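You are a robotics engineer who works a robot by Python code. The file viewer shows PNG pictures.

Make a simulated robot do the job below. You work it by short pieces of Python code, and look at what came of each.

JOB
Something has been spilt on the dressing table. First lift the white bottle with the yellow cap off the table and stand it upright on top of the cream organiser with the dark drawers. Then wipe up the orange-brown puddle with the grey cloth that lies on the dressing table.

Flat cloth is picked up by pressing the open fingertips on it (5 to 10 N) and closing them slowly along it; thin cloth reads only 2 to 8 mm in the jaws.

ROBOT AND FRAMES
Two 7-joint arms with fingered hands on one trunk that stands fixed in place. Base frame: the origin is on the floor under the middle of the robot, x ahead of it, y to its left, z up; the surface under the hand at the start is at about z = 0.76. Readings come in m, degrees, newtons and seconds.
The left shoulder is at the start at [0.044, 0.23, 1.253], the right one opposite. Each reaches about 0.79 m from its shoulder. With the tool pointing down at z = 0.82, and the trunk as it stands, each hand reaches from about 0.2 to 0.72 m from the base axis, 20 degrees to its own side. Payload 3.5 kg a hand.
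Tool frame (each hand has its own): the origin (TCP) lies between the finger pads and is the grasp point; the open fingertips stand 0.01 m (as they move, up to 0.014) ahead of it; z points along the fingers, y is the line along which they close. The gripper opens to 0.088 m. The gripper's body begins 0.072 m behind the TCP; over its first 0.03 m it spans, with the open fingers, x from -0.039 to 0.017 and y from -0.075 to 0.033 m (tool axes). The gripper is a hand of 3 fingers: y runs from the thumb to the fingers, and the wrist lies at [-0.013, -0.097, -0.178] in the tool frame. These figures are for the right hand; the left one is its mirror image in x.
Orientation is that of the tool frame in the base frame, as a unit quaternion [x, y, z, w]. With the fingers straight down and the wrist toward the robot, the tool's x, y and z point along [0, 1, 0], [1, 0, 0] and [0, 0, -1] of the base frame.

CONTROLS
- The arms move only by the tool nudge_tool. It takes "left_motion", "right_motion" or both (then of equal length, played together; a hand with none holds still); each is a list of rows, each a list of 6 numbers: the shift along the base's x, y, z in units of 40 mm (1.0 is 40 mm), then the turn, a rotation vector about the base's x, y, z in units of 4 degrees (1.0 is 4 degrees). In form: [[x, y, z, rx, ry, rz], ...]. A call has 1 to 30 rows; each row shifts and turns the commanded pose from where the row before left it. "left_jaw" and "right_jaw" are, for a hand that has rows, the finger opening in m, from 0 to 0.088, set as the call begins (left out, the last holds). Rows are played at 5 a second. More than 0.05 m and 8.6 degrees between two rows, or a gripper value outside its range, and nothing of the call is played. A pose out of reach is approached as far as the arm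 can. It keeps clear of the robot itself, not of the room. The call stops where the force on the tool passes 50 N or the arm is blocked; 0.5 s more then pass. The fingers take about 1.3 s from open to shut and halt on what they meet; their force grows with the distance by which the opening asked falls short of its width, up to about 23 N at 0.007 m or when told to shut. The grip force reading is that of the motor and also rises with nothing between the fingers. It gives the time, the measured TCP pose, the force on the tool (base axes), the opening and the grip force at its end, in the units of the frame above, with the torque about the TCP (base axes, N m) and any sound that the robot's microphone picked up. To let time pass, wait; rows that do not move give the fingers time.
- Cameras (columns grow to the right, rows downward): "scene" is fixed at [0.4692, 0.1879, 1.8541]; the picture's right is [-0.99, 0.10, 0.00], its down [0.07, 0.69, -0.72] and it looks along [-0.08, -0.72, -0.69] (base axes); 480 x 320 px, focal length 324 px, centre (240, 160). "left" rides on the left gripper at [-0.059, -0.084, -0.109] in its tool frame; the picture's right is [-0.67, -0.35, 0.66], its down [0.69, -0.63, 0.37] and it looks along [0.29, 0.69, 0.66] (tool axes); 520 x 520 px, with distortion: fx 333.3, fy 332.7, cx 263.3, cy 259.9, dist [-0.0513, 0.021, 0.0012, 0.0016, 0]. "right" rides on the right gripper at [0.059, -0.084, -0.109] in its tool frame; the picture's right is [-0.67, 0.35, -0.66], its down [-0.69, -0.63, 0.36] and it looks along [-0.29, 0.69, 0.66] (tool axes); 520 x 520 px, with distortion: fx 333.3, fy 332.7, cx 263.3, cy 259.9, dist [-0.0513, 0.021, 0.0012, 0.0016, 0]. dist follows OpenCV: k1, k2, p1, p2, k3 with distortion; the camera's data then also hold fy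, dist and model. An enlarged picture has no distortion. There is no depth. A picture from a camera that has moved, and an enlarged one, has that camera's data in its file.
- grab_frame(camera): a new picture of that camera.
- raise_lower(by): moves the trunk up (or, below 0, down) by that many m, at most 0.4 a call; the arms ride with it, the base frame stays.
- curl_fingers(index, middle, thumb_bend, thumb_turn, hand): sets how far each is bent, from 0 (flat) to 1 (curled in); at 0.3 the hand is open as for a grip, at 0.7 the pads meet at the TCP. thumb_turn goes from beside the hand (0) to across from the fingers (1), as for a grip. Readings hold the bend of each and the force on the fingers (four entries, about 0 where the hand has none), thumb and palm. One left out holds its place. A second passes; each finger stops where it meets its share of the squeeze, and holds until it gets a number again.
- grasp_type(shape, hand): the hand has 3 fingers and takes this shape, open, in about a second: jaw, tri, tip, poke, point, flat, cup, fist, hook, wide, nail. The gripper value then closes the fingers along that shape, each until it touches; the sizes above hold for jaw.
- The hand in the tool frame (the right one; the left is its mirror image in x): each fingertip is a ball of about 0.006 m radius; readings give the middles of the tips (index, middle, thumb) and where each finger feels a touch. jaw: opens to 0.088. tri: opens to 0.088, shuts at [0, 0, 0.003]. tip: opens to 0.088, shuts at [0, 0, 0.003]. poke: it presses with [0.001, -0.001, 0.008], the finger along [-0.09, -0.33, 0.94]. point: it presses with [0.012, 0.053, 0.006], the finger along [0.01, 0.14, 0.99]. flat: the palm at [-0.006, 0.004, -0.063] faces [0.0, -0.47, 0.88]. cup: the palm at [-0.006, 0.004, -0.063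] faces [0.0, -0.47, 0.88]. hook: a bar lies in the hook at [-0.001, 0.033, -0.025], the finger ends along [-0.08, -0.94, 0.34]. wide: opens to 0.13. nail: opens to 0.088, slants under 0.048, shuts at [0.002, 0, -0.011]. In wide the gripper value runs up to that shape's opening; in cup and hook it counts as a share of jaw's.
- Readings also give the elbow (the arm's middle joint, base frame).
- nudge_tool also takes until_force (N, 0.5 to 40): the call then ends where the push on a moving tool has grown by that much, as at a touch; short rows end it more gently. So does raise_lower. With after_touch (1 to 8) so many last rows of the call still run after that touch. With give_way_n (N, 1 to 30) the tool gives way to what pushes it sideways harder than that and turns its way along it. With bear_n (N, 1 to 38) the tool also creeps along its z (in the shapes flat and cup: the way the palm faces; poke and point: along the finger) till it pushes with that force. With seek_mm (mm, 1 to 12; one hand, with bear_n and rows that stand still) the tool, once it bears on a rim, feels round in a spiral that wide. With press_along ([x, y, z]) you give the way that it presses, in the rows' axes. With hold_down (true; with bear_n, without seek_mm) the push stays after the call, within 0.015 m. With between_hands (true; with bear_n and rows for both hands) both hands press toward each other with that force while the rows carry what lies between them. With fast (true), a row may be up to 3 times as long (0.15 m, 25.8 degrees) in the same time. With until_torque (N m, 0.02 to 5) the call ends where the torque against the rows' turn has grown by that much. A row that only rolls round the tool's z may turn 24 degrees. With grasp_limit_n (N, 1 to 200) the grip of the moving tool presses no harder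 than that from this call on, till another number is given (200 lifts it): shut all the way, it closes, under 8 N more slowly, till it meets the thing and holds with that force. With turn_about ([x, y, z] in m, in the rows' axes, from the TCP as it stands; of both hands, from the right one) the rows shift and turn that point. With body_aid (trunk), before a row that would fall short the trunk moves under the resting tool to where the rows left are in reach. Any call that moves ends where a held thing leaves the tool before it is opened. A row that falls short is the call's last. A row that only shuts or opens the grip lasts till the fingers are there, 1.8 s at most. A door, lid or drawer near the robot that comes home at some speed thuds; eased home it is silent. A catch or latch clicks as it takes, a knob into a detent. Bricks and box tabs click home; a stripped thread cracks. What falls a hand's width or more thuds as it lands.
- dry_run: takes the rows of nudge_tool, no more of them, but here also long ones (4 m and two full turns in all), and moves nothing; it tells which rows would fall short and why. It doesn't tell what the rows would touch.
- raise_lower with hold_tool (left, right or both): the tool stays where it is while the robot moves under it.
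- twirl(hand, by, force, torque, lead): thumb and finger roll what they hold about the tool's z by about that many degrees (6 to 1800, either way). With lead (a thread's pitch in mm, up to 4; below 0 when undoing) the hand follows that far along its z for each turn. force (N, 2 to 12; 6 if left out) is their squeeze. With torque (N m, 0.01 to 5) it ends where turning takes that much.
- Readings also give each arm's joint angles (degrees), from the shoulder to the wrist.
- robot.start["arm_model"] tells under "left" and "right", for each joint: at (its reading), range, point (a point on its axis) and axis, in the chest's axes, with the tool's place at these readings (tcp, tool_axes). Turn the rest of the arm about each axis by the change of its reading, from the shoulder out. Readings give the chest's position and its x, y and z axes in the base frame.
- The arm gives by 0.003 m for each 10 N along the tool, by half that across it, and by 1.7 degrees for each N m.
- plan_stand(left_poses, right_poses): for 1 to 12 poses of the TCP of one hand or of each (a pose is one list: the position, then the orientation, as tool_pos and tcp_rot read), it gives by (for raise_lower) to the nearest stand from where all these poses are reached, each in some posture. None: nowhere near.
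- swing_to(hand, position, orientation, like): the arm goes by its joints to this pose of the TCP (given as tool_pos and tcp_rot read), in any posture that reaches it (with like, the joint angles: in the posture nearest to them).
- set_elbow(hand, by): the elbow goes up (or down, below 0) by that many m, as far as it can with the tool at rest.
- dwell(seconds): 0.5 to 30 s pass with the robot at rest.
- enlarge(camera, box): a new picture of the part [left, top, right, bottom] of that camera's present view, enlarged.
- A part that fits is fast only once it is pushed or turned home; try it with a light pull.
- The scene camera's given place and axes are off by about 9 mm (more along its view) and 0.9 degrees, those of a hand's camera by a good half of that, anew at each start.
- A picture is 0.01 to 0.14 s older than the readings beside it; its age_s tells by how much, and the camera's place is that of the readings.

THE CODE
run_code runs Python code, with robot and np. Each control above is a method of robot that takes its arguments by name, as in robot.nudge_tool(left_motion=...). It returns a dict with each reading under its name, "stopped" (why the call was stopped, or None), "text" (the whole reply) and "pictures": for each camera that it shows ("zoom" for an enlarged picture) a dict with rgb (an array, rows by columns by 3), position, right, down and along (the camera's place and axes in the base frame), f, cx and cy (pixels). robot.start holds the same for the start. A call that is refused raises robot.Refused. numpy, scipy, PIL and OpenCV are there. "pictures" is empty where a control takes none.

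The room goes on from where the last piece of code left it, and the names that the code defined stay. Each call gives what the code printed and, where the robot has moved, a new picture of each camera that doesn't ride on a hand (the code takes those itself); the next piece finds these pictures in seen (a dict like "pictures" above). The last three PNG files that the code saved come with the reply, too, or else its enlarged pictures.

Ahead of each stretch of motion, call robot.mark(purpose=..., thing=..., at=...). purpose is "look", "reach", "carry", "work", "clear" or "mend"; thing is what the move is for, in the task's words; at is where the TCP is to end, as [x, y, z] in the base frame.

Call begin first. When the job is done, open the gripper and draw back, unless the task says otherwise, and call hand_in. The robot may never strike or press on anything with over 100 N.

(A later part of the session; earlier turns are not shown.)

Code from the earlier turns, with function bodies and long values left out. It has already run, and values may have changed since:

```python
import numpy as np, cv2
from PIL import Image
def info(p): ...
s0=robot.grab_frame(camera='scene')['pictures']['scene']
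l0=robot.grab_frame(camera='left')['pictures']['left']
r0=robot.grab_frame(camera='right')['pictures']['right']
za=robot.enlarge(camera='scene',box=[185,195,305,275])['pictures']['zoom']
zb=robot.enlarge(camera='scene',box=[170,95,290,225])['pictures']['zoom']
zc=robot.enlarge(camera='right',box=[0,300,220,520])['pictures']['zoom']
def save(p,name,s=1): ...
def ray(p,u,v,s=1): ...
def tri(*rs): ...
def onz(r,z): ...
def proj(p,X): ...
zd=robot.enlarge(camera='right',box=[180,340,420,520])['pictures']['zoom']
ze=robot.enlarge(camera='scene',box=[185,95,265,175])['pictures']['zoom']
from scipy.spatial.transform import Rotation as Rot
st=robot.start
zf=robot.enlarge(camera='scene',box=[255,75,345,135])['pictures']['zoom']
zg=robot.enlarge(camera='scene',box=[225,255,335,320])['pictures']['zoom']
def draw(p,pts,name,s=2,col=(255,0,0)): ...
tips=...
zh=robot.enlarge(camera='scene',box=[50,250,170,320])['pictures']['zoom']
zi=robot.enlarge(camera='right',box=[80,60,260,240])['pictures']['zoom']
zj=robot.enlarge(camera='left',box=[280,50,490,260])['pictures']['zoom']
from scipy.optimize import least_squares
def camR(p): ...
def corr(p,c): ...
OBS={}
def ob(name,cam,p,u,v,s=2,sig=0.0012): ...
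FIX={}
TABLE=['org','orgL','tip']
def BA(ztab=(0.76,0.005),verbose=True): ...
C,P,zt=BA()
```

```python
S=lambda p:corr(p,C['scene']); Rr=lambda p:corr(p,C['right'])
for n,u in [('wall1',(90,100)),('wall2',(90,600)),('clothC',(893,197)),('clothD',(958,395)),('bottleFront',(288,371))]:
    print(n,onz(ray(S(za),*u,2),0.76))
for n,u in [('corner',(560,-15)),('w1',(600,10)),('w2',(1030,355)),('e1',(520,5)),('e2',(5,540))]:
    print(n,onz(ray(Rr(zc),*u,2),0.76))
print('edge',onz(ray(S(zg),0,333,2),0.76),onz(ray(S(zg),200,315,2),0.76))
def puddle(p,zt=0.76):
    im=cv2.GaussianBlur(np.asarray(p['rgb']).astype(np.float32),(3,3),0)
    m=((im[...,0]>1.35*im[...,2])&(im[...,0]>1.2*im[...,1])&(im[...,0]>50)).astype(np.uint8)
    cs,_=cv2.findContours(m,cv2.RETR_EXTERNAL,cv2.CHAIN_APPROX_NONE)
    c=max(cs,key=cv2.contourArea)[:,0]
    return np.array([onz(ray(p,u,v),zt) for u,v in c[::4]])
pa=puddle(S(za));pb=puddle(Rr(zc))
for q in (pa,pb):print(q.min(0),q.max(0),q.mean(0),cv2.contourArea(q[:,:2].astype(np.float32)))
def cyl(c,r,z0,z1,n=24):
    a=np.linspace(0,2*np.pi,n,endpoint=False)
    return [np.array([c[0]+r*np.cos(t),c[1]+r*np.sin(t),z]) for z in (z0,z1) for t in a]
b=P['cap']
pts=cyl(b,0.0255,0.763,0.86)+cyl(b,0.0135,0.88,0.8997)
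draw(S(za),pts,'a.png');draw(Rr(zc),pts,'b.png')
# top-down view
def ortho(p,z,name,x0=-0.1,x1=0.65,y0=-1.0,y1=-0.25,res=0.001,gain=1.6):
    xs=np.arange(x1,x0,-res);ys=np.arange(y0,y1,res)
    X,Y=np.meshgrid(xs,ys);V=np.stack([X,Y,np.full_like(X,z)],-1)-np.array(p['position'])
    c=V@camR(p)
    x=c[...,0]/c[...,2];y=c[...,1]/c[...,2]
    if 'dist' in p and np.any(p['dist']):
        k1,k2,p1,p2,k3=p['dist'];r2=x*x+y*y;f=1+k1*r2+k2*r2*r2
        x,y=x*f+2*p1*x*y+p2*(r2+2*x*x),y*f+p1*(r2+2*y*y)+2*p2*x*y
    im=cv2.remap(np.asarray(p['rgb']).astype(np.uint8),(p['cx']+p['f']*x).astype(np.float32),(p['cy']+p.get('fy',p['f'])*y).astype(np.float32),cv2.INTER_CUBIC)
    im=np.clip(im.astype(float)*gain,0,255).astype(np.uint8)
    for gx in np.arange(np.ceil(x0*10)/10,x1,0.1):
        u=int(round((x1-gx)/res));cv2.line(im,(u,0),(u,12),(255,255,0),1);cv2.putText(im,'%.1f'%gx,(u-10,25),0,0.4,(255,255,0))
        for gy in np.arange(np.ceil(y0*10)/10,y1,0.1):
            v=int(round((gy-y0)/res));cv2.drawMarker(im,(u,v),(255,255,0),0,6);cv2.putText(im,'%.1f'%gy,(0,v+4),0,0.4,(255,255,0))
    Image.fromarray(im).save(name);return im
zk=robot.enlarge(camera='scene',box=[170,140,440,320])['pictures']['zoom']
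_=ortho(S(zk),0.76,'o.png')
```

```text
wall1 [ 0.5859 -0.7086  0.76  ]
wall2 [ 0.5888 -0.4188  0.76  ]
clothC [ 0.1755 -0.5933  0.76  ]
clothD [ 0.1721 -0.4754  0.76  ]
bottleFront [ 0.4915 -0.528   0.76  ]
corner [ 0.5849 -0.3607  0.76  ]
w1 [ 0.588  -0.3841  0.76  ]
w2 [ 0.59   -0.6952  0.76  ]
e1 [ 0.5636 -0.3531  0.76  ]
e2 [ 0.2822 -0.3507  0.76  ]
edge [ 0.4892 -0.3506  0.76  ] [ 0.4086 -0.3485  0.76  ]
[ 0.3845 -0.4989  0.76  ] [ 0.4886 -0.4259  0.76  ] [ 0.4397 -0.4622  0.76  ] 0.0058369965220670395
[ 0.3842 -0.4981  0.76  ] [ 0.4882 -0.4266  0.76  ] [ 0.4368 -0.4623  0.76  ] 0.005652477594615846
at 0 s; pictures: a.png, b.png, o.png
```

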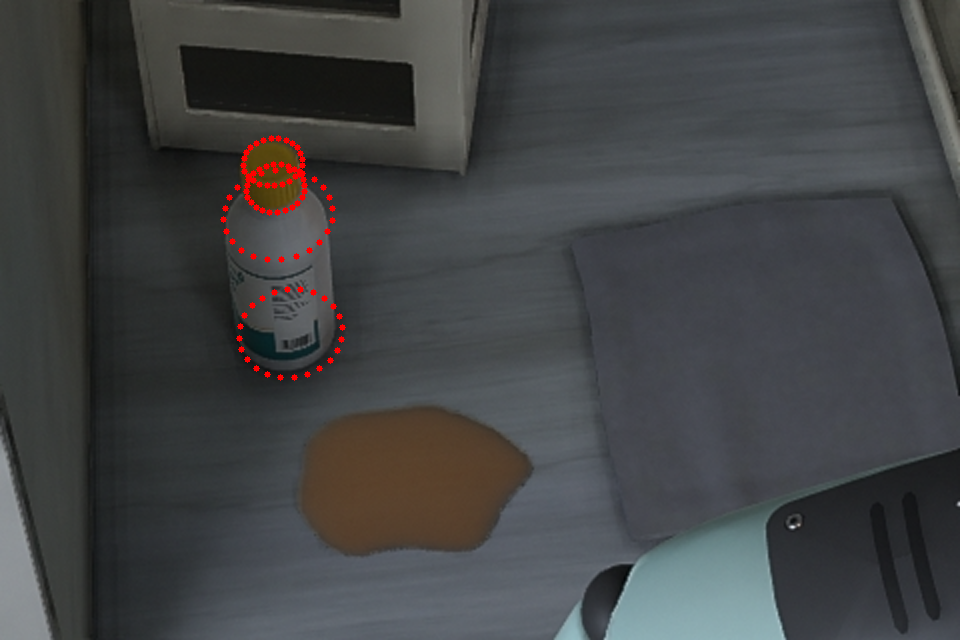

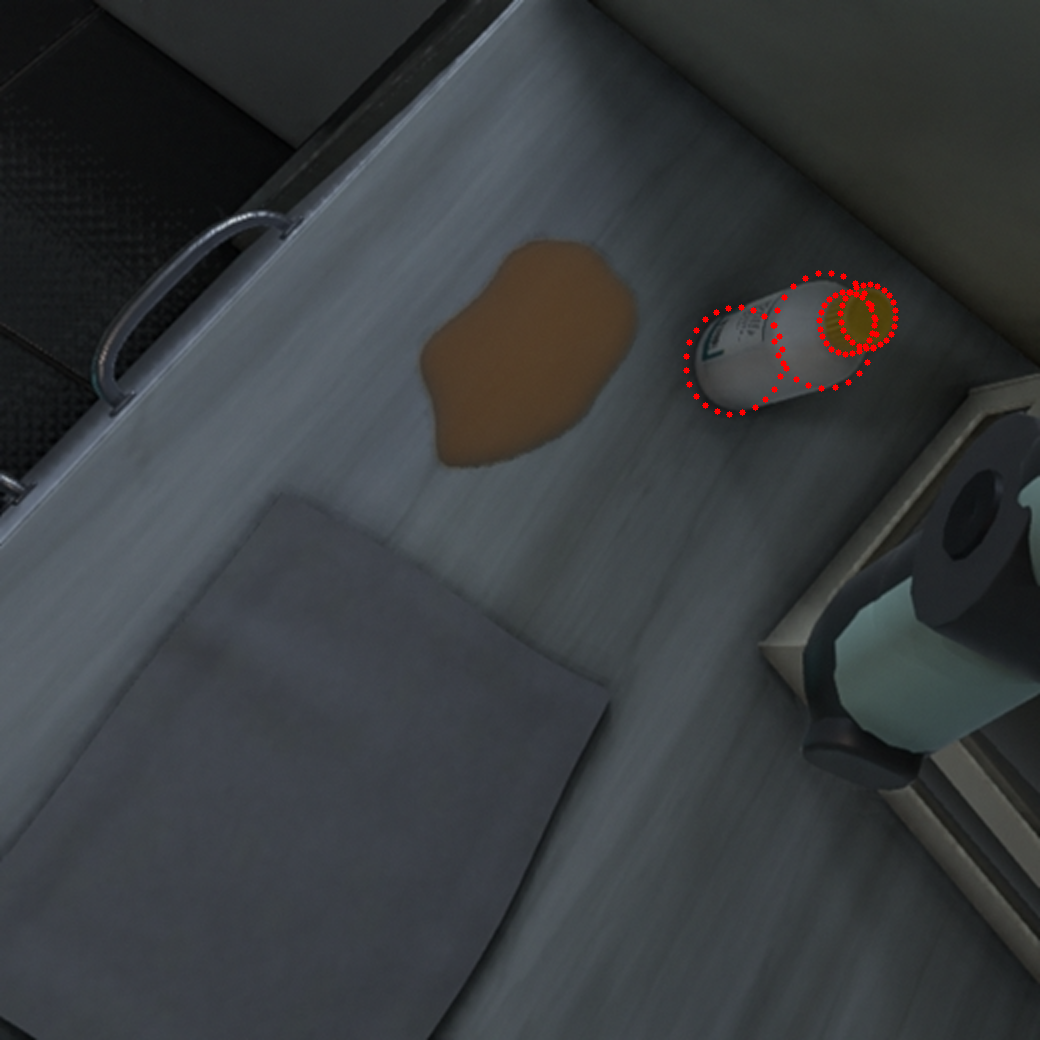

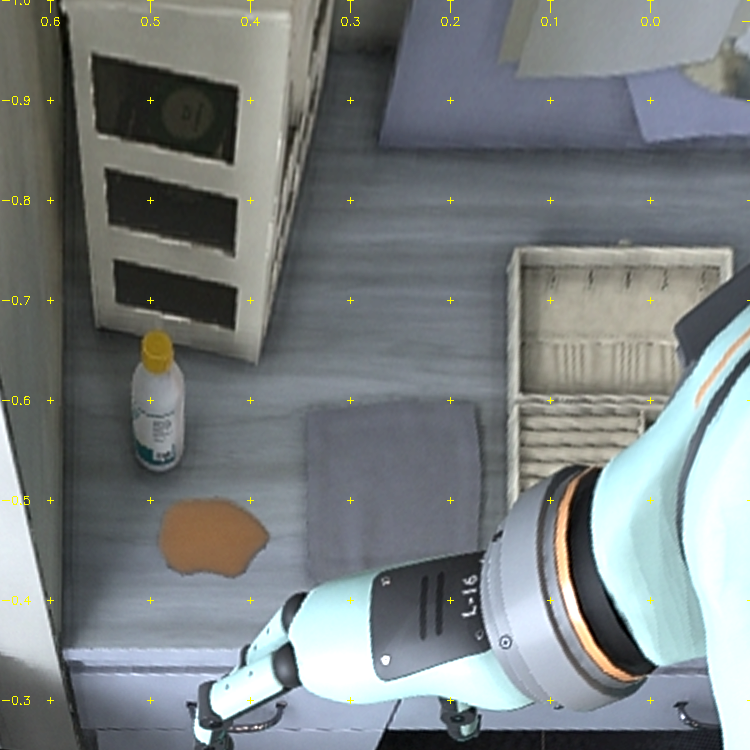

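```python
from scipy.spatial.transform import Slerp
def side(psi,th):
    psi,th=np.radians([psi,th])
    z=np.array([np.cos(psi)*np.cos(th),np.sin(psi)*np.cos(th),-np.sin(th)])
    y=np.array([np.sin(psi),-np.cos(psi),0]);x=np.cross(y,z)
    return Rot.from_matrix(np.array([x,y,z]).T)
def down(psi):
    psi=np.radians(psi);y=np.array([np.cos(psi),np.sin(psi),0]);z=np.array([0,0,-1.]);x=np.cross(y,z)
    return Rot.from_matrix(np.array([x,y,z]).T)
def torows(p0,R0,poses):
    rows=[];p,R=np.array(p0,float),R0
    for q,Q in poses:
        rows.append(np.r_[(np.array(q)-p)/0.04,np.degrees((Q*R.inv()).as_rotvec())/4].tolist());p,R=np.array(q,float),Q
    return rows
def ease(n,a=0.25):
    t=(np.arange(n)+0.5)/n;w=np.minimum(1,np.minimum(t,1-t)/a+0.15);return np.cumsum(w)/w.sum()
def bez(ctrl,t):
    c=np.array(ctrl,float)
    while len(c)>1:c=c[:-1]*(1-t)+c[1:]*t
    return c[0]
def curve(ctrl,R0,R1,n,r0=0,r1=1,a=0.25):
    tt=np.linspace(0,1,400);pp=np.array([bez(ctrl,t) for t in tt]);L=np.r_[0,np.cumsum(np.linalg.norm(np.diff(pp,axis=0),axis=1))]
    sl=Slerp([0,1],Rot.concatenate([R0,R1]));out=[]
    for s in ease(n,a):
        t=np.interp(s*L[-1],L,tt) if L[-1]>1e-9 else s
        out.append((bez(ctrl,t),sl(float(np.clip((s-r0)/(r1-r0),0,1)))))
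    return out
def chk(rows):
    r=np.array(rows);return len(r),round(np.linalg.norm(r[:,:3],axis=1).max()*0.04,4),round(np.linalg.norm(r[:,3:],axis=1).max()*4,2)
AM=st['arm_model']['right']
def fk(q,chest_p=st['chest position'],chest_ax=st['chest axes']):
    T=np.eye(4);pts=[]
    for i in range(7):
        a=np.array(AM['axis'][i]);a=a/np.linalg.norm(a);p=np.array(AM['point'][i])
        pts.append(T[:3,:3]@p+T[:3,3])
        R=Rot.from_rotvec(a*np.radians(q[i]-AM['at'][i])).as_matrix()
        M=np.eye(4);M[:3,:3]=R;M[:3,3]=p-R@p;T=T@M
    A=np.array(chest_ax).T;c=np.array(chest_p)
    return c+A@(T[:3,:3]@np.array(AM['tcp'])+T[:3,3]),Rot.from_matrix(A@T[:3,:3]@np.array(AM['tool_axes']).T),[c+A@p for p in pts]
print(fk(AM['at'])[0],fk(AM['at'])[2])
p0=np.array(st['right_tool_pos']);R0=Rot.from_quat(st['right_tcp_rot'])
B=np.array([0.490,-0.551,0.836])
for psi,th in [(-20,25),(-35,25),(-10,25)]:
    Rg=side(psi,th);zt_=Rg.apply([0,0,1]);pre=B-0.09*zt_
    path=curve([p0,pre+[-0.06,0.02,0.15],pre],R0,Rg,26)
    rows=torows(p0,R0,path);print(psi,th,chk(rows))
    rows2=torows(p0,R0,path+[(B,Rg),(B+[-0.03,0,0.42],side(-30,th)),(np.array([0.425,-0.845,1.205]),side(-35,th))])
    d=robot.dry_run(right_motion=rows2);print(d['text'])
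```

```text
[ 0.292  -0.3766  1.4224] [array([ 0.029 , -0.1741,  1.2187]), array([ 0.0367, -0.241 ,  1.2197]), array([ 0.0325, -0.3206,  1.2624]), array([ 0.0385, -0.4952,  1.3837]), array([ 0.0887, -0.4778,  1.4637]), array([ 0.195 , -0.3891,  1.6001]), array([ 0.2281, -0.3892,  1.5562])]
-20 25 (26, np.float64(0.0271), np.float64(5.71))
every row is in reach
right fingertips at the last pose, as now bent (base frame): [[0.399, -0.885, 1.212], [0.394, -0.883, 1.198], [0.453, -0.802, 1.207]]
-35 25 (26, np.float64(0.027), np.float64(6.28))
right hand would fall short: row 11, 12, 13, 14, 15, 16, 17, 18, 19, 20, 21, 22, 23 (row 11: joint 4 at its end (1 is at the shoulder); short by 0.014 m and 3.0 degrees; another posture of the arm reaches the last pose; with body_aid the robot looks for a place from which the rows are in reach)
right fingertips at the last pose, as now bent (base frame): [[0.399, -0.885, 1.212], [0.394, -0.883, 1.198], [0.453, -0.802, 1.207]]
-10 25 (26, np.float64(0.0273), np.float64(5.35))
every row is in reach
right fingertips at the last pose, as now bent (base frame): [[0.399, -0.885, 1.211], [0.394, -0.883, 1.198], [0.453, -0.802, 1.207]]
at 0 s; pictures: scene
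```

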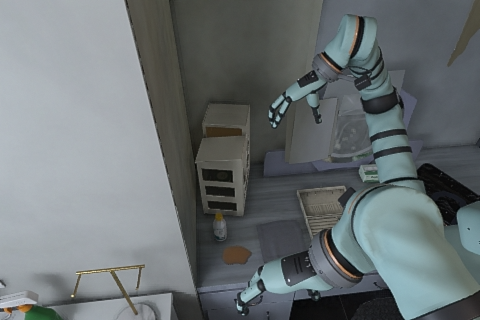

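```python
LIM=np.array(AM['range'])
def ik(p,R,q0,cp=None,ca=None,w=0.002,wl=0.02):
    kw={} if cp is None else dict(chest_p=cp,chest_ax=ca)
    mid=LIM.mean(1);half=(LIM[:,1]-LIM[:,0])/2
    def f(q):
        a,b,_=fk(q,**kw)
        return np.r_[(a-p)*100,(b*R.inv()).as_rotvec()*30,w*(q-q0),wl*((q-mid)/half)**3]
    s=least_squares(f,np.clip(q0,LIM[:,0]+.01,LIM[:,1]-.01),bounds=(LIM[:,0],LIM[:,1]),max_nfev=40)
    return s.x,np.linalg.norm(s.fun[:3])/100
def simpath(path,q,every=3,**k):
    q=np.array(q,float)
    for i,(p,R) in enumerate(path):
        q,e=ik(p,R,q,**k)
        if i%every==0 or i==len(path)-1:
            pts=fk(q,*([k['cp'],k['ca']] if 'cp' in k else []))[2];print(i,np.round(p,3),np.round(q),'elb',np.round(pts[3],2),'wr',np.round(pts[5],2),round(e,4))
    return q
Rg=side(-20,25);zg_=Rg.apply([0,0,1]);pre=B-0.085*zg_
path=curve([p0,np.array([0.40,-0.52,1.25]),pre+[-0.03,0.01,0.12],pre],R0,Rg,22,r1=0.92)
rows=torows(p0,R0,path);print(chk(rows),pre)
q=simpath(path,AM['at'],2)
print(robot.dry_run(right_motion=rows)['text'])
```

```text
(22, np.float64(0.0329), np.float64(7.35)) [ 0.4176 -0.5247  0.8719]
0 [ 0.299 -0.383  1.414] [  23.  116.   38.   97.  160. -129.   76.] elb [ 0.04 -0.5   1.37] wr [ 0.2  -0.4   1.59] 0.0
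2 [ 0.312 -0.402  1.39 ] [  24.  107.   40.  103.  152. -131.   84.] elb [ 0.06 -0.52  1.33] wr [ 0.2  -0.41  1.56] 0.0
4 [ 0.333 -0.43   1.344] [  19.   93.   46.  112.  138. -134.   95.] elb [ 0.08 -0.54  1.26] wr [ 0.2  -0.43  1.5 ] 0.0
6 [ 0.352 -0.457  1.287] [  15.   77.   49.  123.  121. -134.  103.] elb [ 0.08 -0.54  1.18] wr [ 0.2  -0.44  1.42] 0.0
8 [ 0.367 -0.478  1.227] [  12.   60.   48.  131.  100. -132.  105.] elb [ 0.09 -0.51  1.09] wr [ 0.21 -0.44  1.35] 0.0
10 [ 0.379 -0.494  1.164] [   9.   42.   44.  137.   72. -122.  100.] elb [ 0.08 -0.46  1.01] wr [ 0.21 -0.44  1.27] 0.0
12 [ 0.388 -0.505  1.1  ] [   3.   28.   38.  137.   43. -102.   98.] elb [ 0.05 -0.4   0.96] wr [ 0.22 -0.42  1.19] 0.0
14 [ 0.395 -0.513  1.035] [ -2.  16.  30. 133.  17. -83. 104.] elb [ 0.02 -0.34  0.93] wr [ 0.24 -0.41  1.11] 0.0
16 [ 0.402 -0.518  0.97 ] [ -2.   5.  27. 123.  -8. -67. 117.] elb [ 0.02 -0.28  0.92] wr [ 0.26 -0.39  1.04] 0.0
18 [ 0.41  -0.522  0.913] [  1.  -2.  28. 112. -27. -57. 132.] elb [ 0.04 -0.24  0.92] wr [ 0.29 -0.37  0.98] 0.0
20 [ 0.416 -0.524  0.88 ] [  1.  -2.  27. 105. -33. -52. 137.] elb [ 0.04 -0.24  0.92] wr [ 0.29 -0.38  0.94] 0.0
21 [ 0.418 -0.525  0.872] [  1.  -2.  28. 103. -34. -50. 138.] elb [ 0.04 -0.24  0.92] wr [ 0.29 -0.38  0.94] 0.0
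every row is in reach
right fingertips at the last pose, as now bent (base frame): [[0.403, -0.569, 0.878], [0.398, -0.569, 0.865], [0.434, -0.475, 0.874]]
at 0 s; pictures: scene
```

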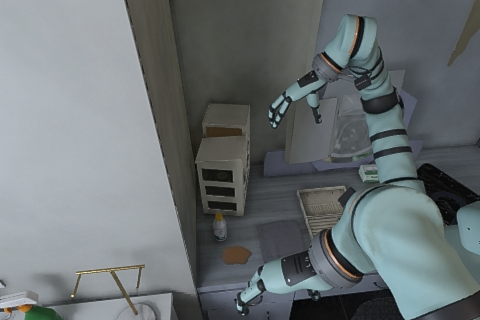

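```python
cmd={'p':p0.copy(),'R':R0}
def rd(r):
    print('t',r['time'],'stopped',r['stopped'])
    for k in ('right_tool_pos','right_tcp_rot','right_ft_force','right_ft_torque','right_width','right_grasp_force','right_finger forces','right_fingertips','right_joint angles','right_elbow','chest position'): print(' ',k,r.get(k))
def go(path,**kw):
    rows=torows(cmd['p'],cmd['R'],path)
    r=robot.nudge_tool(right_motion=rows,**kw)
    if r['stopped'] or 'bear_n' in kw or 'until_force' in kw:
        cmd['p']=np.array(r['right_tool_pos']);cmd['R']=Rot.from_quat(r['right_tcp_rot'])
    else:
        cmd['p'],cmd['R']=np.array(path[-1][0]),path[-1][1]
    return r
robot.mark(purpose='reach',thing='white bottle with the yellow cap',at=B.tolist())
r=go(path,right_jaw=0.088);print(r['text'])
r1=robot.grab_frame(camera='right')['pictures']['right']
bp=cyl([0.490,-0.551],0.0245,0.763,0.855)+cyl([0.490,-0.551],0.0135,0.88,0.898)
draw(Rr(r1),bp+[P['org'],P['orgL']],'a.png');save(r1,'b.png',2)
```

```text
time: 5.5
left_tool_pos: [0.4052, -0.0038, 1.4008]
left_tcp_rot: [0.707, 0.707, 0.0, -0.002]
left_ft_force: [0.0, 0.9, 0.5]
left_ft_torque: [0.02, -0.04, -0.03]
left_width: 0.0877
left_grasp_force: 0.0
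left_shape: jaw
left_bend: [0.3, 0.3, 0.3, 0.97]
left_finger forces: [0.0, 0.0, 0.1, 0.1, 0.0, 0.0]
left_fingertips: [[-0.0054, 0.0489, 0.002], [0.0087, 0.0497, 0.0027], [-0.0005, -0.0495, 0.0007]]
left_joint angles: [144.1, 44.8, -83.1, 84.4, -110.6, 112.6, -146.0]
left_elbow: [0.2209, 0.2691, 1.4948]
right_tool_pos: [0.416, -0.521, 0.8757]
right_tcp_rot: [0.832, -0.145, 0.527, 0.093]
right_ft_force: [0.4, 0.9, 0.3]
right_ft_torque: [0.02, -0.01, -0.01]
right_width: 0.0878
right_grasp_force: 0.1
right_shape: jaw
right_bend: [0.3, 0.3, 0.3, 0.97]
right_finger forces: [0.0, 0.1, 0.0, 0.1, 0.1, 0.1]
right_fingertips: [[0.0049, 0.0493, 0.0016], [-0.0083, 0.05, 0.0027], [0.0008, -0.0505, 0.0006]]
right_joint angles: [-3.8, 7.9, 17.3, 104.5, -29.0, -61.1, 150.3]
right_elbow: [0.0164, -0.2917, 0.921]
right joints allow a turn about the tool's z of: [160.0, -230.0]
trunk travel left (down, up): [-0.297, 0.158]
chest position: [-0.008, -0.0014, 1.2213]
chest axes: [[0.9976, 0.0001, -0.0688], [0.0, 1.0, 0.0009], [0.0688, -0.0009, 0.9976]]
at 6 s; pictures: scene, a.png, b.png
```

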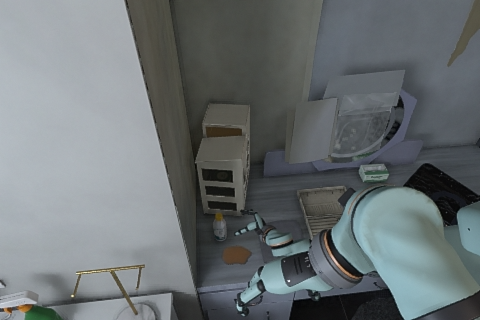

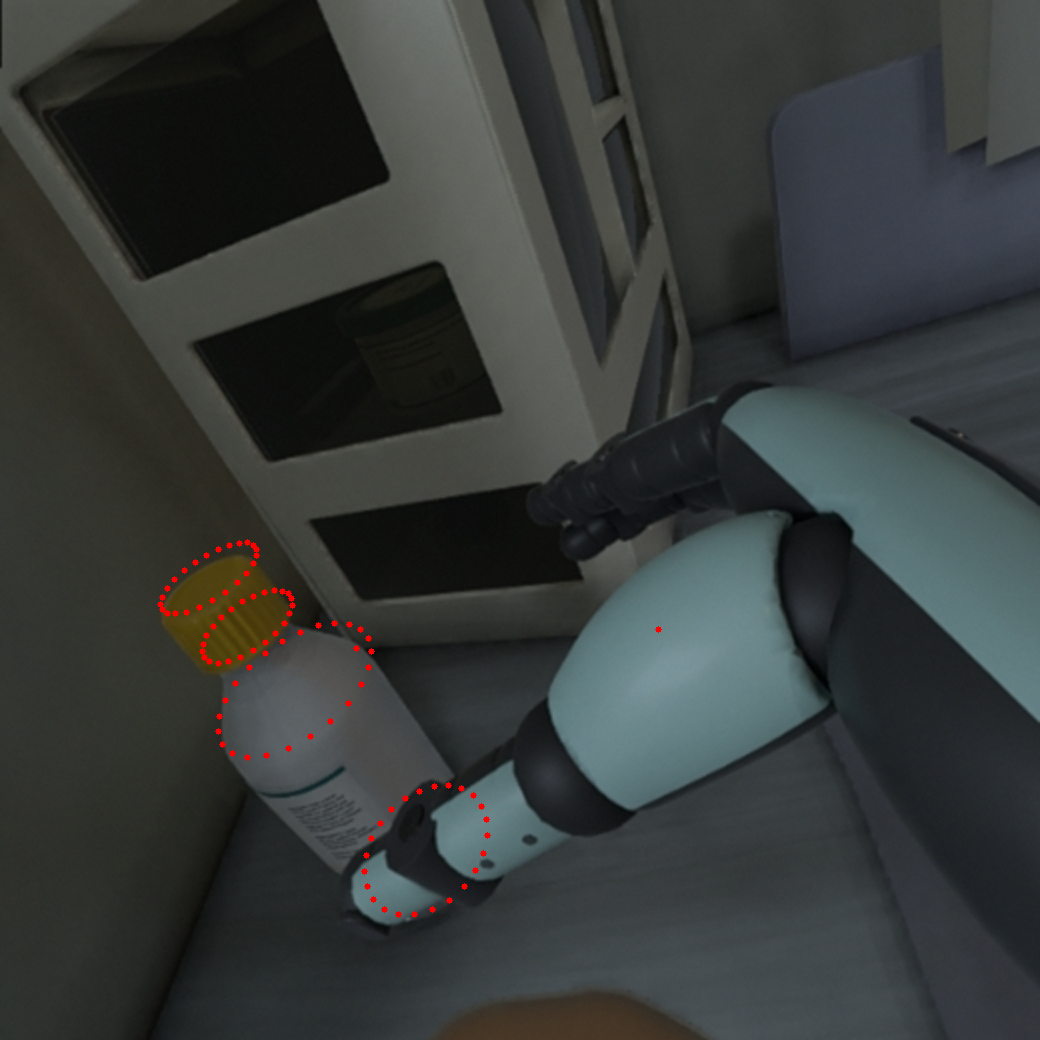

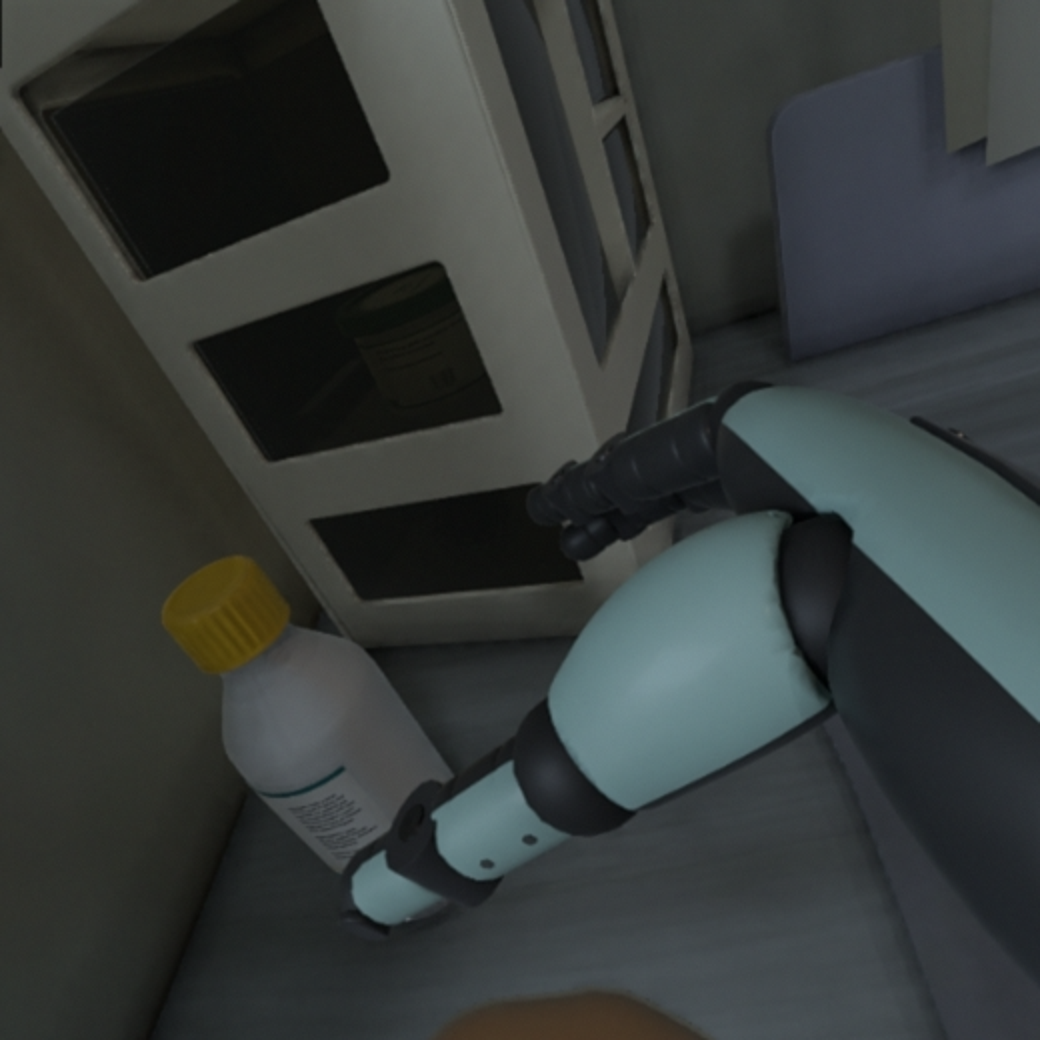

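```python
rr=robot.grab_frame(camera='right');r1=rr['pictures']['right'];print(info(r1),rr.get('right_tool_pos'))
ob('cap','right',r1,206,587,sig=0.003)
for n,a,c in [('w1',(339,362),(18,92)),('w2',(345,421),(145,281)),('w3',(496,432),(390,180)),('w4',(357,447),(191,343)),('w5',(504,457),(441,260)),('w6',(361,492),(270,462)),('w7',(504,503),(502,412)),('w8',(369,520),(308,520)),('w9',(373,561),(361,601)),('w10',(514,570),(584,580)),('pb',(645,402),(792,360))]:
    ob(n,'scene',zb,*a,sig=0.0015);ob(n,'right',r1,*c,sig=0.004)
TABLE.append('pb')
C,P,zt=BA()
b=P['cap']
bp=cyl(b,0.0245,0.763,0.85)+cyl(b,0.0130,b[2]-0.018,b[2])
draw(Rr(r1),bp,'a.png');draw(S(za),bp,'b.png')
```

```text
{'position': [0.3753, -0.4185, 0.9744], 'right': [-0.9457, -0.029, -0.3236], 'down': [0.2482, 0.5783, -0.7771], 'along': [0.2096, -0.8153, -0.5398], 'f': 333.3, 'cx': 263.3, 'cy': 259.9, 'fy': 332.7, 'dist': [-0.0513, 0.021, 0.0012, 0.0016, 0.0], 'model': 'radial', 'age_s': 0.102} None
{'scene': array([-0.004 ,  0.0015,  0.0033,  0.0103, -0.01  ,  0.0188]), 'right': array([ 0.0033, -0.0013,  0.0038,  0.0079, -0.0023,  0.0088]), 'left': array([ 0.0015,  0.003 , -0.0062, -0.0015,  0.014 , -0.0014])} 0.7589618091043894
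{}
cap [ 0.4901 -0.5489  0.8966]
org [ 0.3925 -0.6376  0.7587]
clothA [ 0.3446 -0.5802  0.7683]
tip [ 0.3813 -0.4637  0.759 ]
orgL [ 0.5533 -0.674   0.7588]
clothB [ 0.3412 -0.418   0.76  ]
h1 [ 0.357  -0.3521  0.6327]
h2 [ 0.4578 -0.3533  0.6295]
topNR [ 0.362  -0.7699  1.1261]
topNL [ 0.5209 -0.8075  1.1241]
topFL [ 0.4877 -0.9459  1.1262]
lidNR [ 0.3917 -0.6409  1.0774]
lidFL [ 0.5268 -0.8096  1.0545]
g1 [ 0.8473 -0.2004  1.0975]
g2 [ 0.6963 -0.1995  1.0981]
g3 [ 0.6858 -0.2633  1.0902]
g4 [ 0.8574 -0.2638  1.0899]
g5 [ 0.773  -0.2643  0.8114]
sc1 [0.991  0.0345 0.8124]
sc2 [1.0667 0.0355 0.8098]
sc3 [ 0.9861 -0.0421  0.8172]
sc4 [ 1.0594 -0.0422  0.8165]
w1 [ 0.5382 -0.6713  1.025 ]
w2 [ 0.5393 -0.6748  0.9593]
w3 [ 0.4271 -0.6451  0.9607]
w4 [ 0.5333 -0.6697  0.9333]
w5 [ 0.4215 -0.6433  0.9338]
w6 [ 0.5356 -0.6752  0.8739]
w7 [ 0.4226 -0.6469  0.8755]
w8 [ 0.5323 -0.6709  0.843 ]
w9 [ 0.5334 -0.6724  0.7889]
w10 [ 0.417  -0.647   0.7886]
pb [ 0.2701 -0.8549  0.7593]
at 6 s; pictures: a.png, b.png
```

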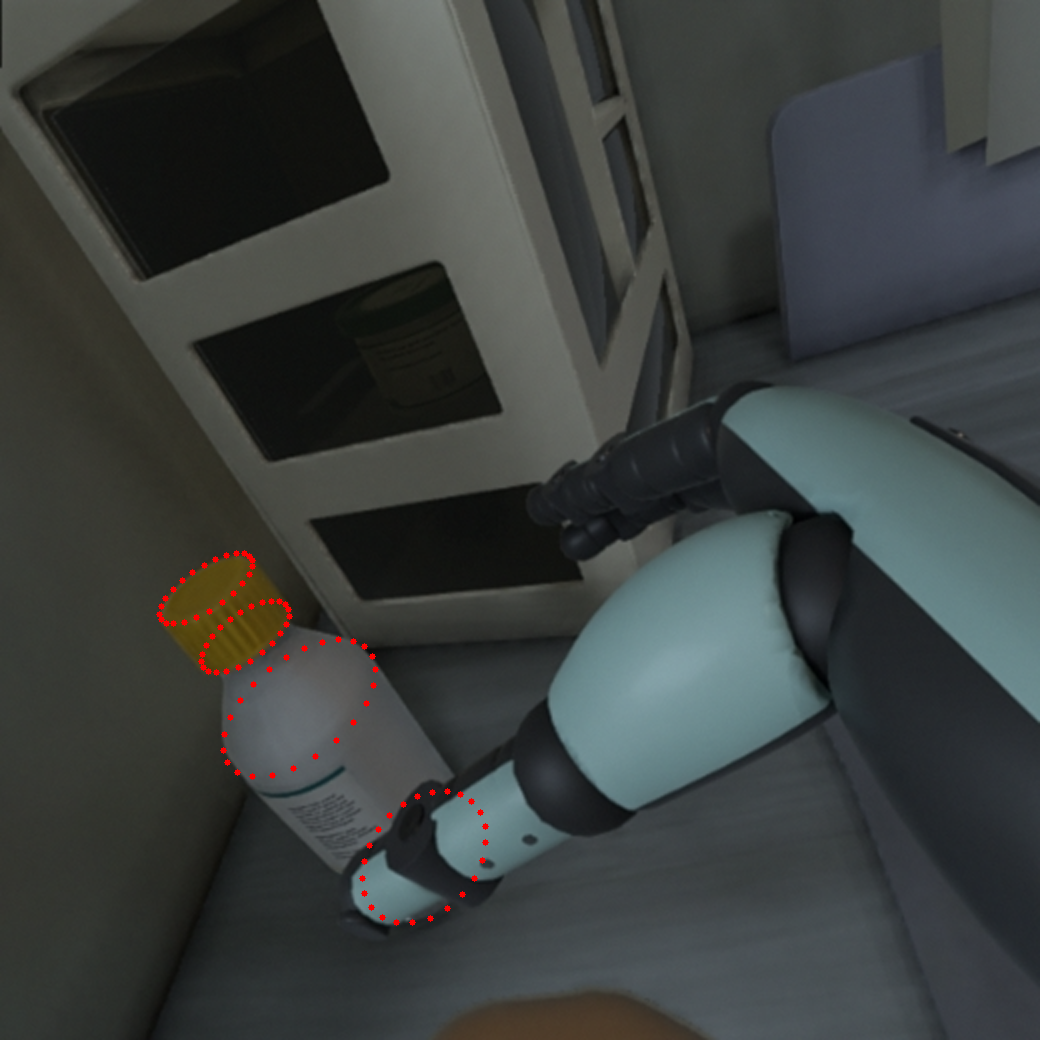

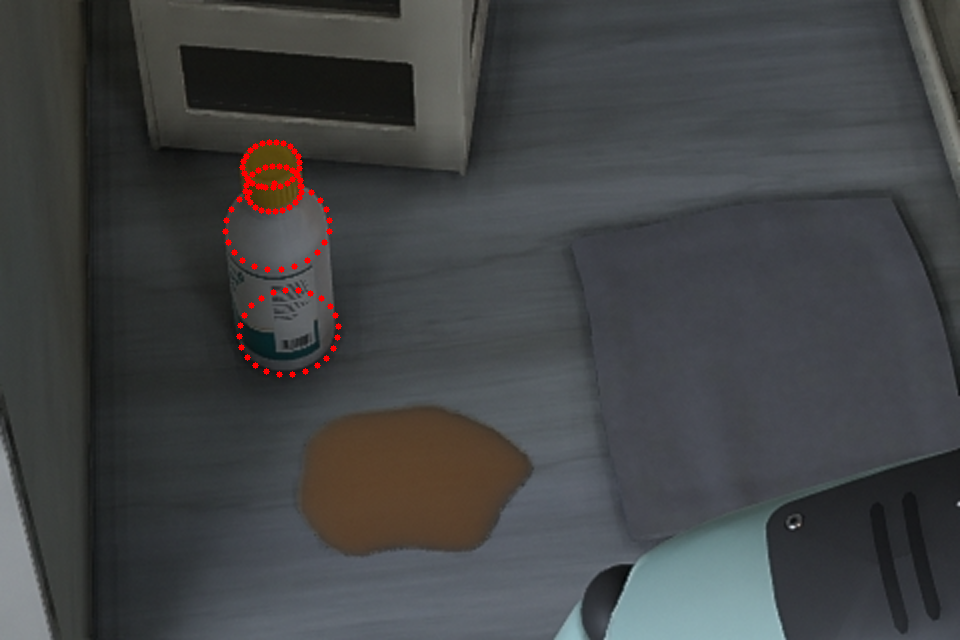

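```python
G=np.array([0.4905,-0.5495,0.832])
robot.mark(purpose='reach',thing='white bottle with the yellow cap',at=G.tolist())
r=go(curve([cmd['p'],G],Rg,Rg,6,a=0.4)+[(G,Rg)]);rd(r)
r2=robot.grab_frame(camera='right')['pictures']['right']
Rn=Rot.from_quat(r['right_tcp_rot'])
print('bottle axis in tool',Rn.inv().apply(np.array([b[0],b[1],r['right_tool_pos'][2]])-r['right_tool_pos']))
off=Rn.inv().apply(np.array([b[0],b[1],r['right_tool_pos'][2]])-r['right_tool_pos'])
if not r['stopped'] and np.linalg.norm(off)<0.005:
    r=go([(G,Rg)],right_jaw=0.0,grasp_limit_n=16);rd(r)
r3=robot.grab_frame(camera='right')['pictures']['right']
draw(Rr(r2),bp,'a.png');draw(Rr(r3),bp,'b.png')
```

```text
t 7.0 stopped None
  right_tool_pos [0.4896, -0.5476, 0.8335]
  right_tcp_rot [0.832, -0.145, 0.528, 0.093]
  right_ft_force [-0.1, -0.3, -0.1]
  right_ft_torque [-0.01, 0.02, -0.02]
  right_width 0.0878
  right_grasp_force 0.2
  right_finger forces [0.1, 0.1, 0.1, 0.1, 0.0, 0.0]
  right_fingertips [[0.0049, 0.0493, 0.0016], [-0.0083, 0.05, 0.0027], [0.0008, -0.0505, 0.0006]]
  right_joint angles [9.7, 12.4, 18.1, 80.3, -38.3, -53.7, 159.1]
  right_elbow [0.0925, -0.3128, 0.932]
  chest position [-0.0068, -0.0016, 1.2231]
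bottle axis in tool [0.0004 0.0011 0.0008]
t 9.1 stopped None
  right_tool_pos [0.4891, -0.5474, 0.8334]
  right_tcp_rot [0.832, -0.145, 0.527, 0.093]
  right_ft_force [0.6, 0.2, -0.7]
  right_ft_torque [-0.02, 0.03, -0.02]
  right_width 0.0417
  right_grasp_force 15.2
  right_finger forces [5.8, 4.0, 0.0, 0.0, 9.7, 0.1]
  right_fingertips [[0.0059, 0.0275, 0.0032], [-0.0089, 0.0283, 0.0027], [-0.0001, -0.0269, 0.0026]]
  right_joint angles [9.6, 12.4, 18.1, 80.4, -38.2, -53.8, 158.9]
  right_elbow [0.0925, -0.3128, 0.932]
  chest position [-0.0071, -0.0015, 1.2231]
at 9 s; pictures: scene, a.png, b.png
```

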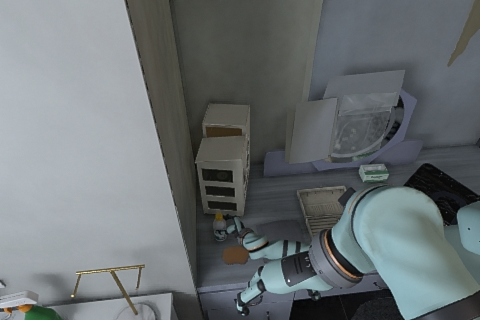

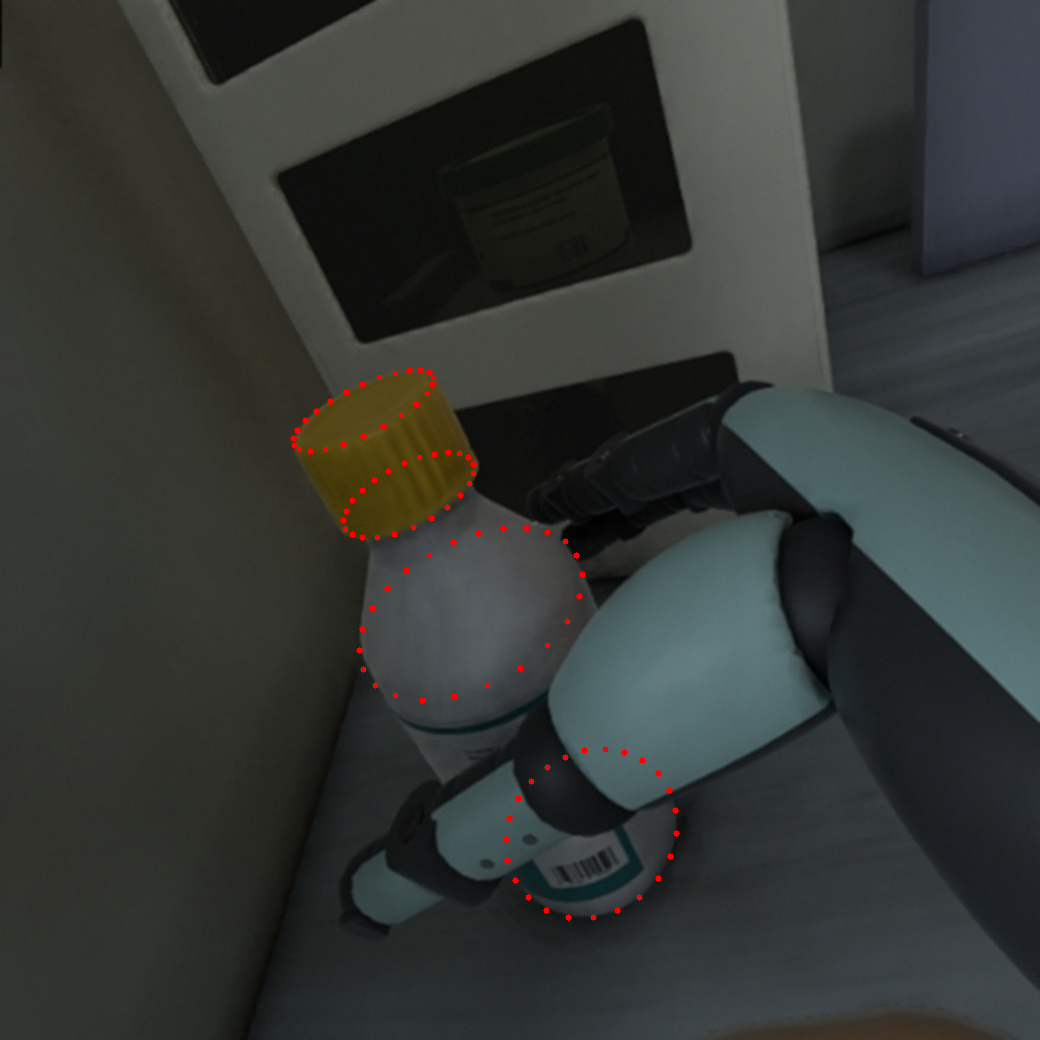

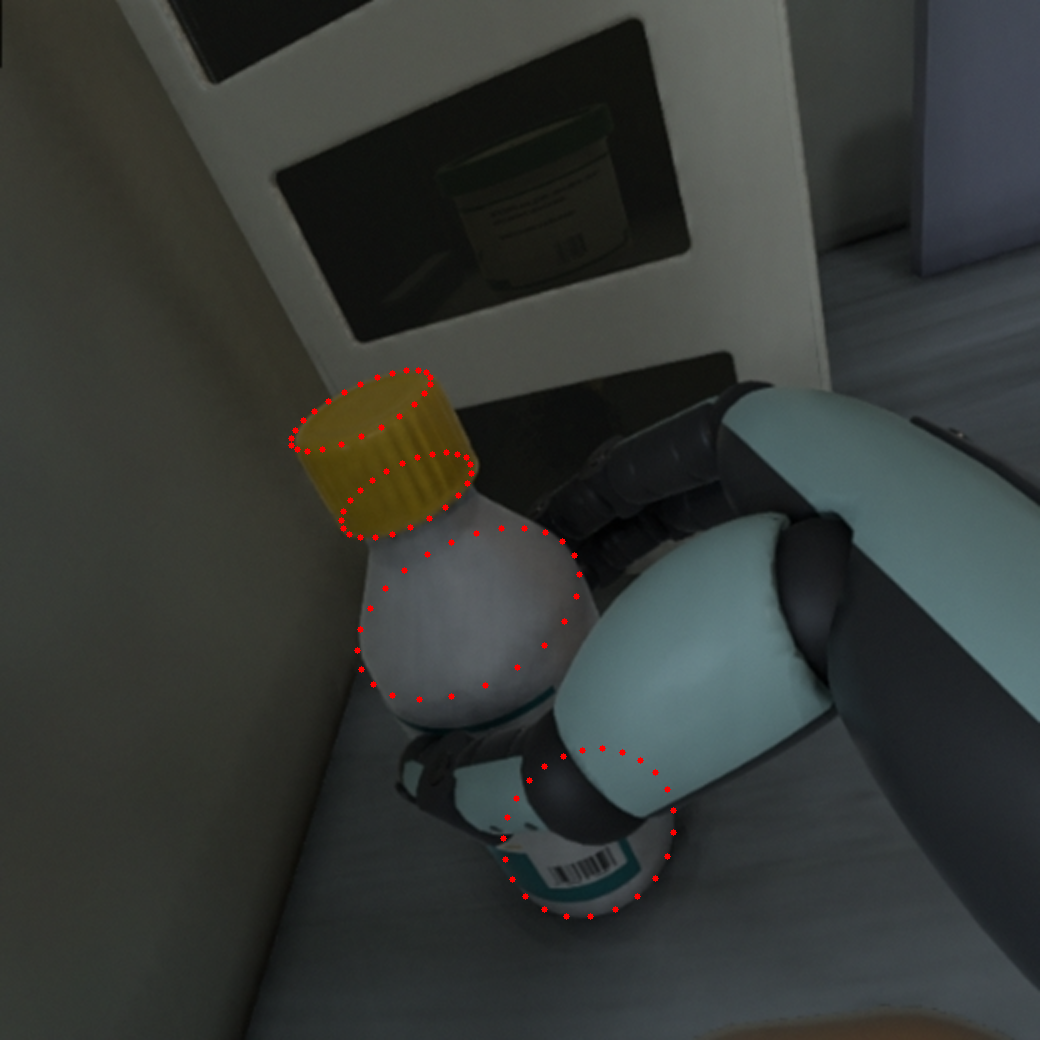

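```python
gz=r['right_tool_pos'][2]-0.7595;print('grip height',gz)
top=np.array([P['topNR'],P['topNL'],P['topFL'],P['topNR']+P['topFL']-P['topNL']]);print(top.mean(0))
ex=(P['topNL']-P['topNR']);ex[2]=0;Lx=np.linalg.norm(ex);ex/=Lx;ey=np.array([ex[1],-ex[0],0])
def orgdist(X):
    v=X-P['topNR'];a=v@ex;c=v@ey;ds=[]
    for c0,c1,zt2 in ((-0.137,0,1.088),(0,0.145,1.127)):
        ds.append(np.linalg.norm([max(-a,a-Lx,0),max(c0-c,c-c1,0),max(X[2]-zt2,0)]))
    return min(ds)
handpts=np.array([[x,y,z] for x in(-0.024,0.02) for y in(-0.057,0.062) for z in(0.009,-0.06)]+[[x,y,z] for x in(-0.039,0.017) for y in(-0.075,0.033) for z in(-0.072,-0.102)]+[[-0.013+0.055*np.cos(t),-0.097+0.055*np.sin(t)*0.8,-0.178-0.055*np.sin(t)*0.6] for t in np.arange(0,6.28,0.5)])
T=np.array([0.427,-0.850,1.1255+gz])
Rp=side(-38,25)
ctrl=[G,G+[0,0.01,0.25],np.array([0.475,-0.52,1.25]),np.array([0.45,-0.64,1.275]),T+[0.003,0.02,0.06],T+[0,0,0.018]]
path=curve(ctrl,Rg,Rp,26,r0=0.15,r1=0.9,a=0.25)
for p,R in path[::2]+path[-1:]:
    print(np.round(p,3),'bottle',round(min(orgdist(x) for x in cyl(p,0.025,p[2]-gz,p[2])),3),'hand',round(min(orgdist(p+x) for x in R.apply(handpts)),3))
rows=torows(cmd['p'],cmd['R'],path);print(chk(rows))
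q=simpath(path,r['right_joint angles'],3)
print(robot.dry_run(right_motion=torows(cmd['p'],cmd['R'],path+[(T,Rp)]))['text'])
draw(S(ze),cyl(T,0.0245,1.1255,1.1256),'a.png')
```

```text
grip height 0.07390000000000008
[ 0.4249 -0.8579  1.1261]
[ 0.49  -0.549  0.839] bottle 0.082 hand 0.044
[ 0.49  -0.548  0.867] bottle 0.084 hand 0.045
[ 0.49  -0.546  0.914] bottle 0.085 hand 0.047
[ 0.488 -0.544  0.976] bottle 0.087 hand 0.048
[ 0.485 -0.545  1.037] bottle 0.085 hand 0.046
[ 0.481 -0.552  1.098] bottle 0.077 hand 0.042
[ 0.474 -0.569  1.157] bottle 0.059 hand 0.05
[ 0.465 -0.604  1.206] bottle 0.05 hand 0.093
[ 0.455 -0.656  1.237] bottle 0.075 hand 0.113
[ 0.445 -0.716  1.249] bottle 0.067 hand 0.098
[ 0.436 -0.776  1.248] bottle 0.047 hand 0.095
[ 0.431 -0.822  1.237] bottle 0.036 hand 0.084
[ 0.428 -0.846  1.223] bottle 0.022 hand 0.07
[ 0.427 -0.85   1.217] bottle 0.016 hand 0.065
(26, np.float64(0.0308), np.float64(1.12))
0 [ 0.49  -0.549  0.839] [ 11.  12.  19.  80. -38. -54. 159.] elb [ 0.1  -0.31  0.93] wr [ 0.37 -0.4   0.9 ] 0.0
3 [ 0.49  -0.547  0.888] [ 10.  12.  21.  90. -30. -60. 149.] elb [ 0.09 -0.31  0.93] wr [ 0.37 -0.4   0.95] 0.0
6 [ 0.488 -0.544  0.976] [ 15.  11.  24. 103. -19. -74. 138.] elb [ 0.12 -0.3   0.93] wr [ 0.37 -0.39  1.04] 0.0
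9 [ 0.483 -0.548  1.068] [ 24.  11.  29. 112. -14. -89. 130.] elb [ 0.17 -0.3   0.95] wr [ 0.37 -0.39  1.13] 0.0
12 [ 0.474 -0.569  1.157] [  37.   15.   34.  113.  -10. -100.  123.] elb [ 0.22 -0.31  0.99] wr [ 0.37 -0.4   1.22] 0.0
15 [ 0.46  -0.629  1.224] [  46.   25.   40.  106.   -6. -104.  118.] elb [ 0.26 -0.35  1.04] wr [ 0.37 -0.46  1.29] 0.0
18 [ 0.445 -0.716  1.249] [ 48.  37.  45.  92.  -4. -97. 116.] elb [ 0.25 -0.41  1.08] wr [ 0.36 -0.54  1.31] 0.0
21 [ 0.433 -0.802  1.243] [ 47.  49.  47.  74.  -5. -84. 116.] elb [ 0.23 -0.45  1.12] wr [ 0.36 -0.62  1.31] 0.0
24 [ 0.428 -0.846  1.223] [ 45.  54.  47.  62.  -5. -74. 116.] elb [ 0.21 -0.47  1.13] wr [ 0.36 -0.67  1.29] 0.0
25 [ 0.427 -0.85   1.217] [ 45.  54.  47.  61.  -5. -72. 116.] elb [ 0.21 -0.47  1.13] wr [ 0.36 -0.67  1.28] 0.0
every row is in reach
right fingertips at the last pose, as now bent (base frame): [[0.413, -0.872, 1.205], [0.408, -0.869, 1.193], [0.444, -0.827, 1.201]]
at 9 s; pictures: scene, a.png
```

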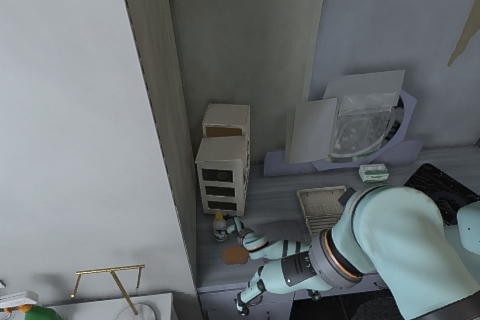

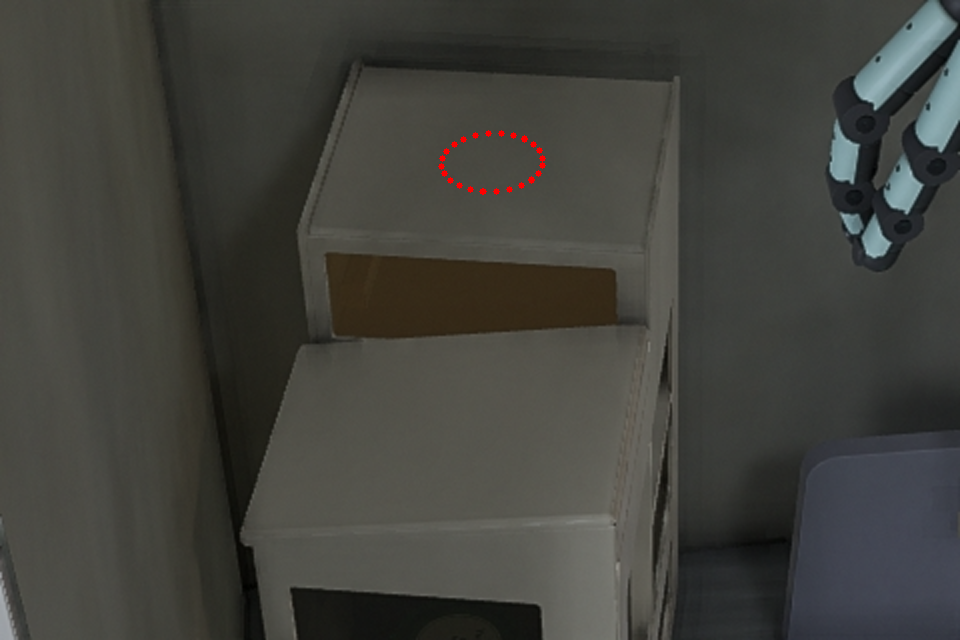

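```python
robot.mark(purpose='carry',thing='white bottle with the yellow cap',at=T.tolist())
r=go(path+[path[-1]]);rd(r)
r4=robot.grab_frame(camera='right')['pictures']['right']
Rn=Rot.from_quat(r['right_tcp_rot']);pn=np.array(r['right_tool_pos'])
Rg0=Rot.from_quat([0.832,-0.145,0.527,0.093]);pg0=np.array([0.4891,-0.5474,0.8334])
bt=Rg0.inv().apply(np.array(bp)-pg0)
draw(Rr(r4),list(pn+Rn.apply(bt))+list(top),'a.png')
z1=robot.enlarge(camera='scene',box=[180,60,300,150])['pictures']['zoom']
draw(S(z1),list(pn+Rn.apply(bt))+list(top),'b.png')
```

```text
t 15.5 stopped None
  right_tool_pos [0.425, -0.847, 1.2199]
  right_tcp_rot [0.799, -0.276, 0.505, 0.174]
  right_ft_force [0.1, 1.3, -1.4]
  right_ft_torque [0.01, -0.03, 0.02]
  right_width 0.039
  right_grasp_force 16.0
  right_finger forces [9.1, 5.9, 0.0, 0.1, 14.7, 0.1]
  right_fingertips [[0.0051, 0.0252, 0.0035], [-0.0103, 0.0268, 0.0029], [-0.0004, -0.0259, 0.0023]]
  right_joint angles [43.5, 55.0, 45.9, 63.1, -2.6, -75.1, 116.8]
  right_elbow [0.2102, -0.4727, 1.1279]
  chest position [-0.0067, -0.0025, 1.221]
at 16 s; pictures: scene, a.png, b.png
```

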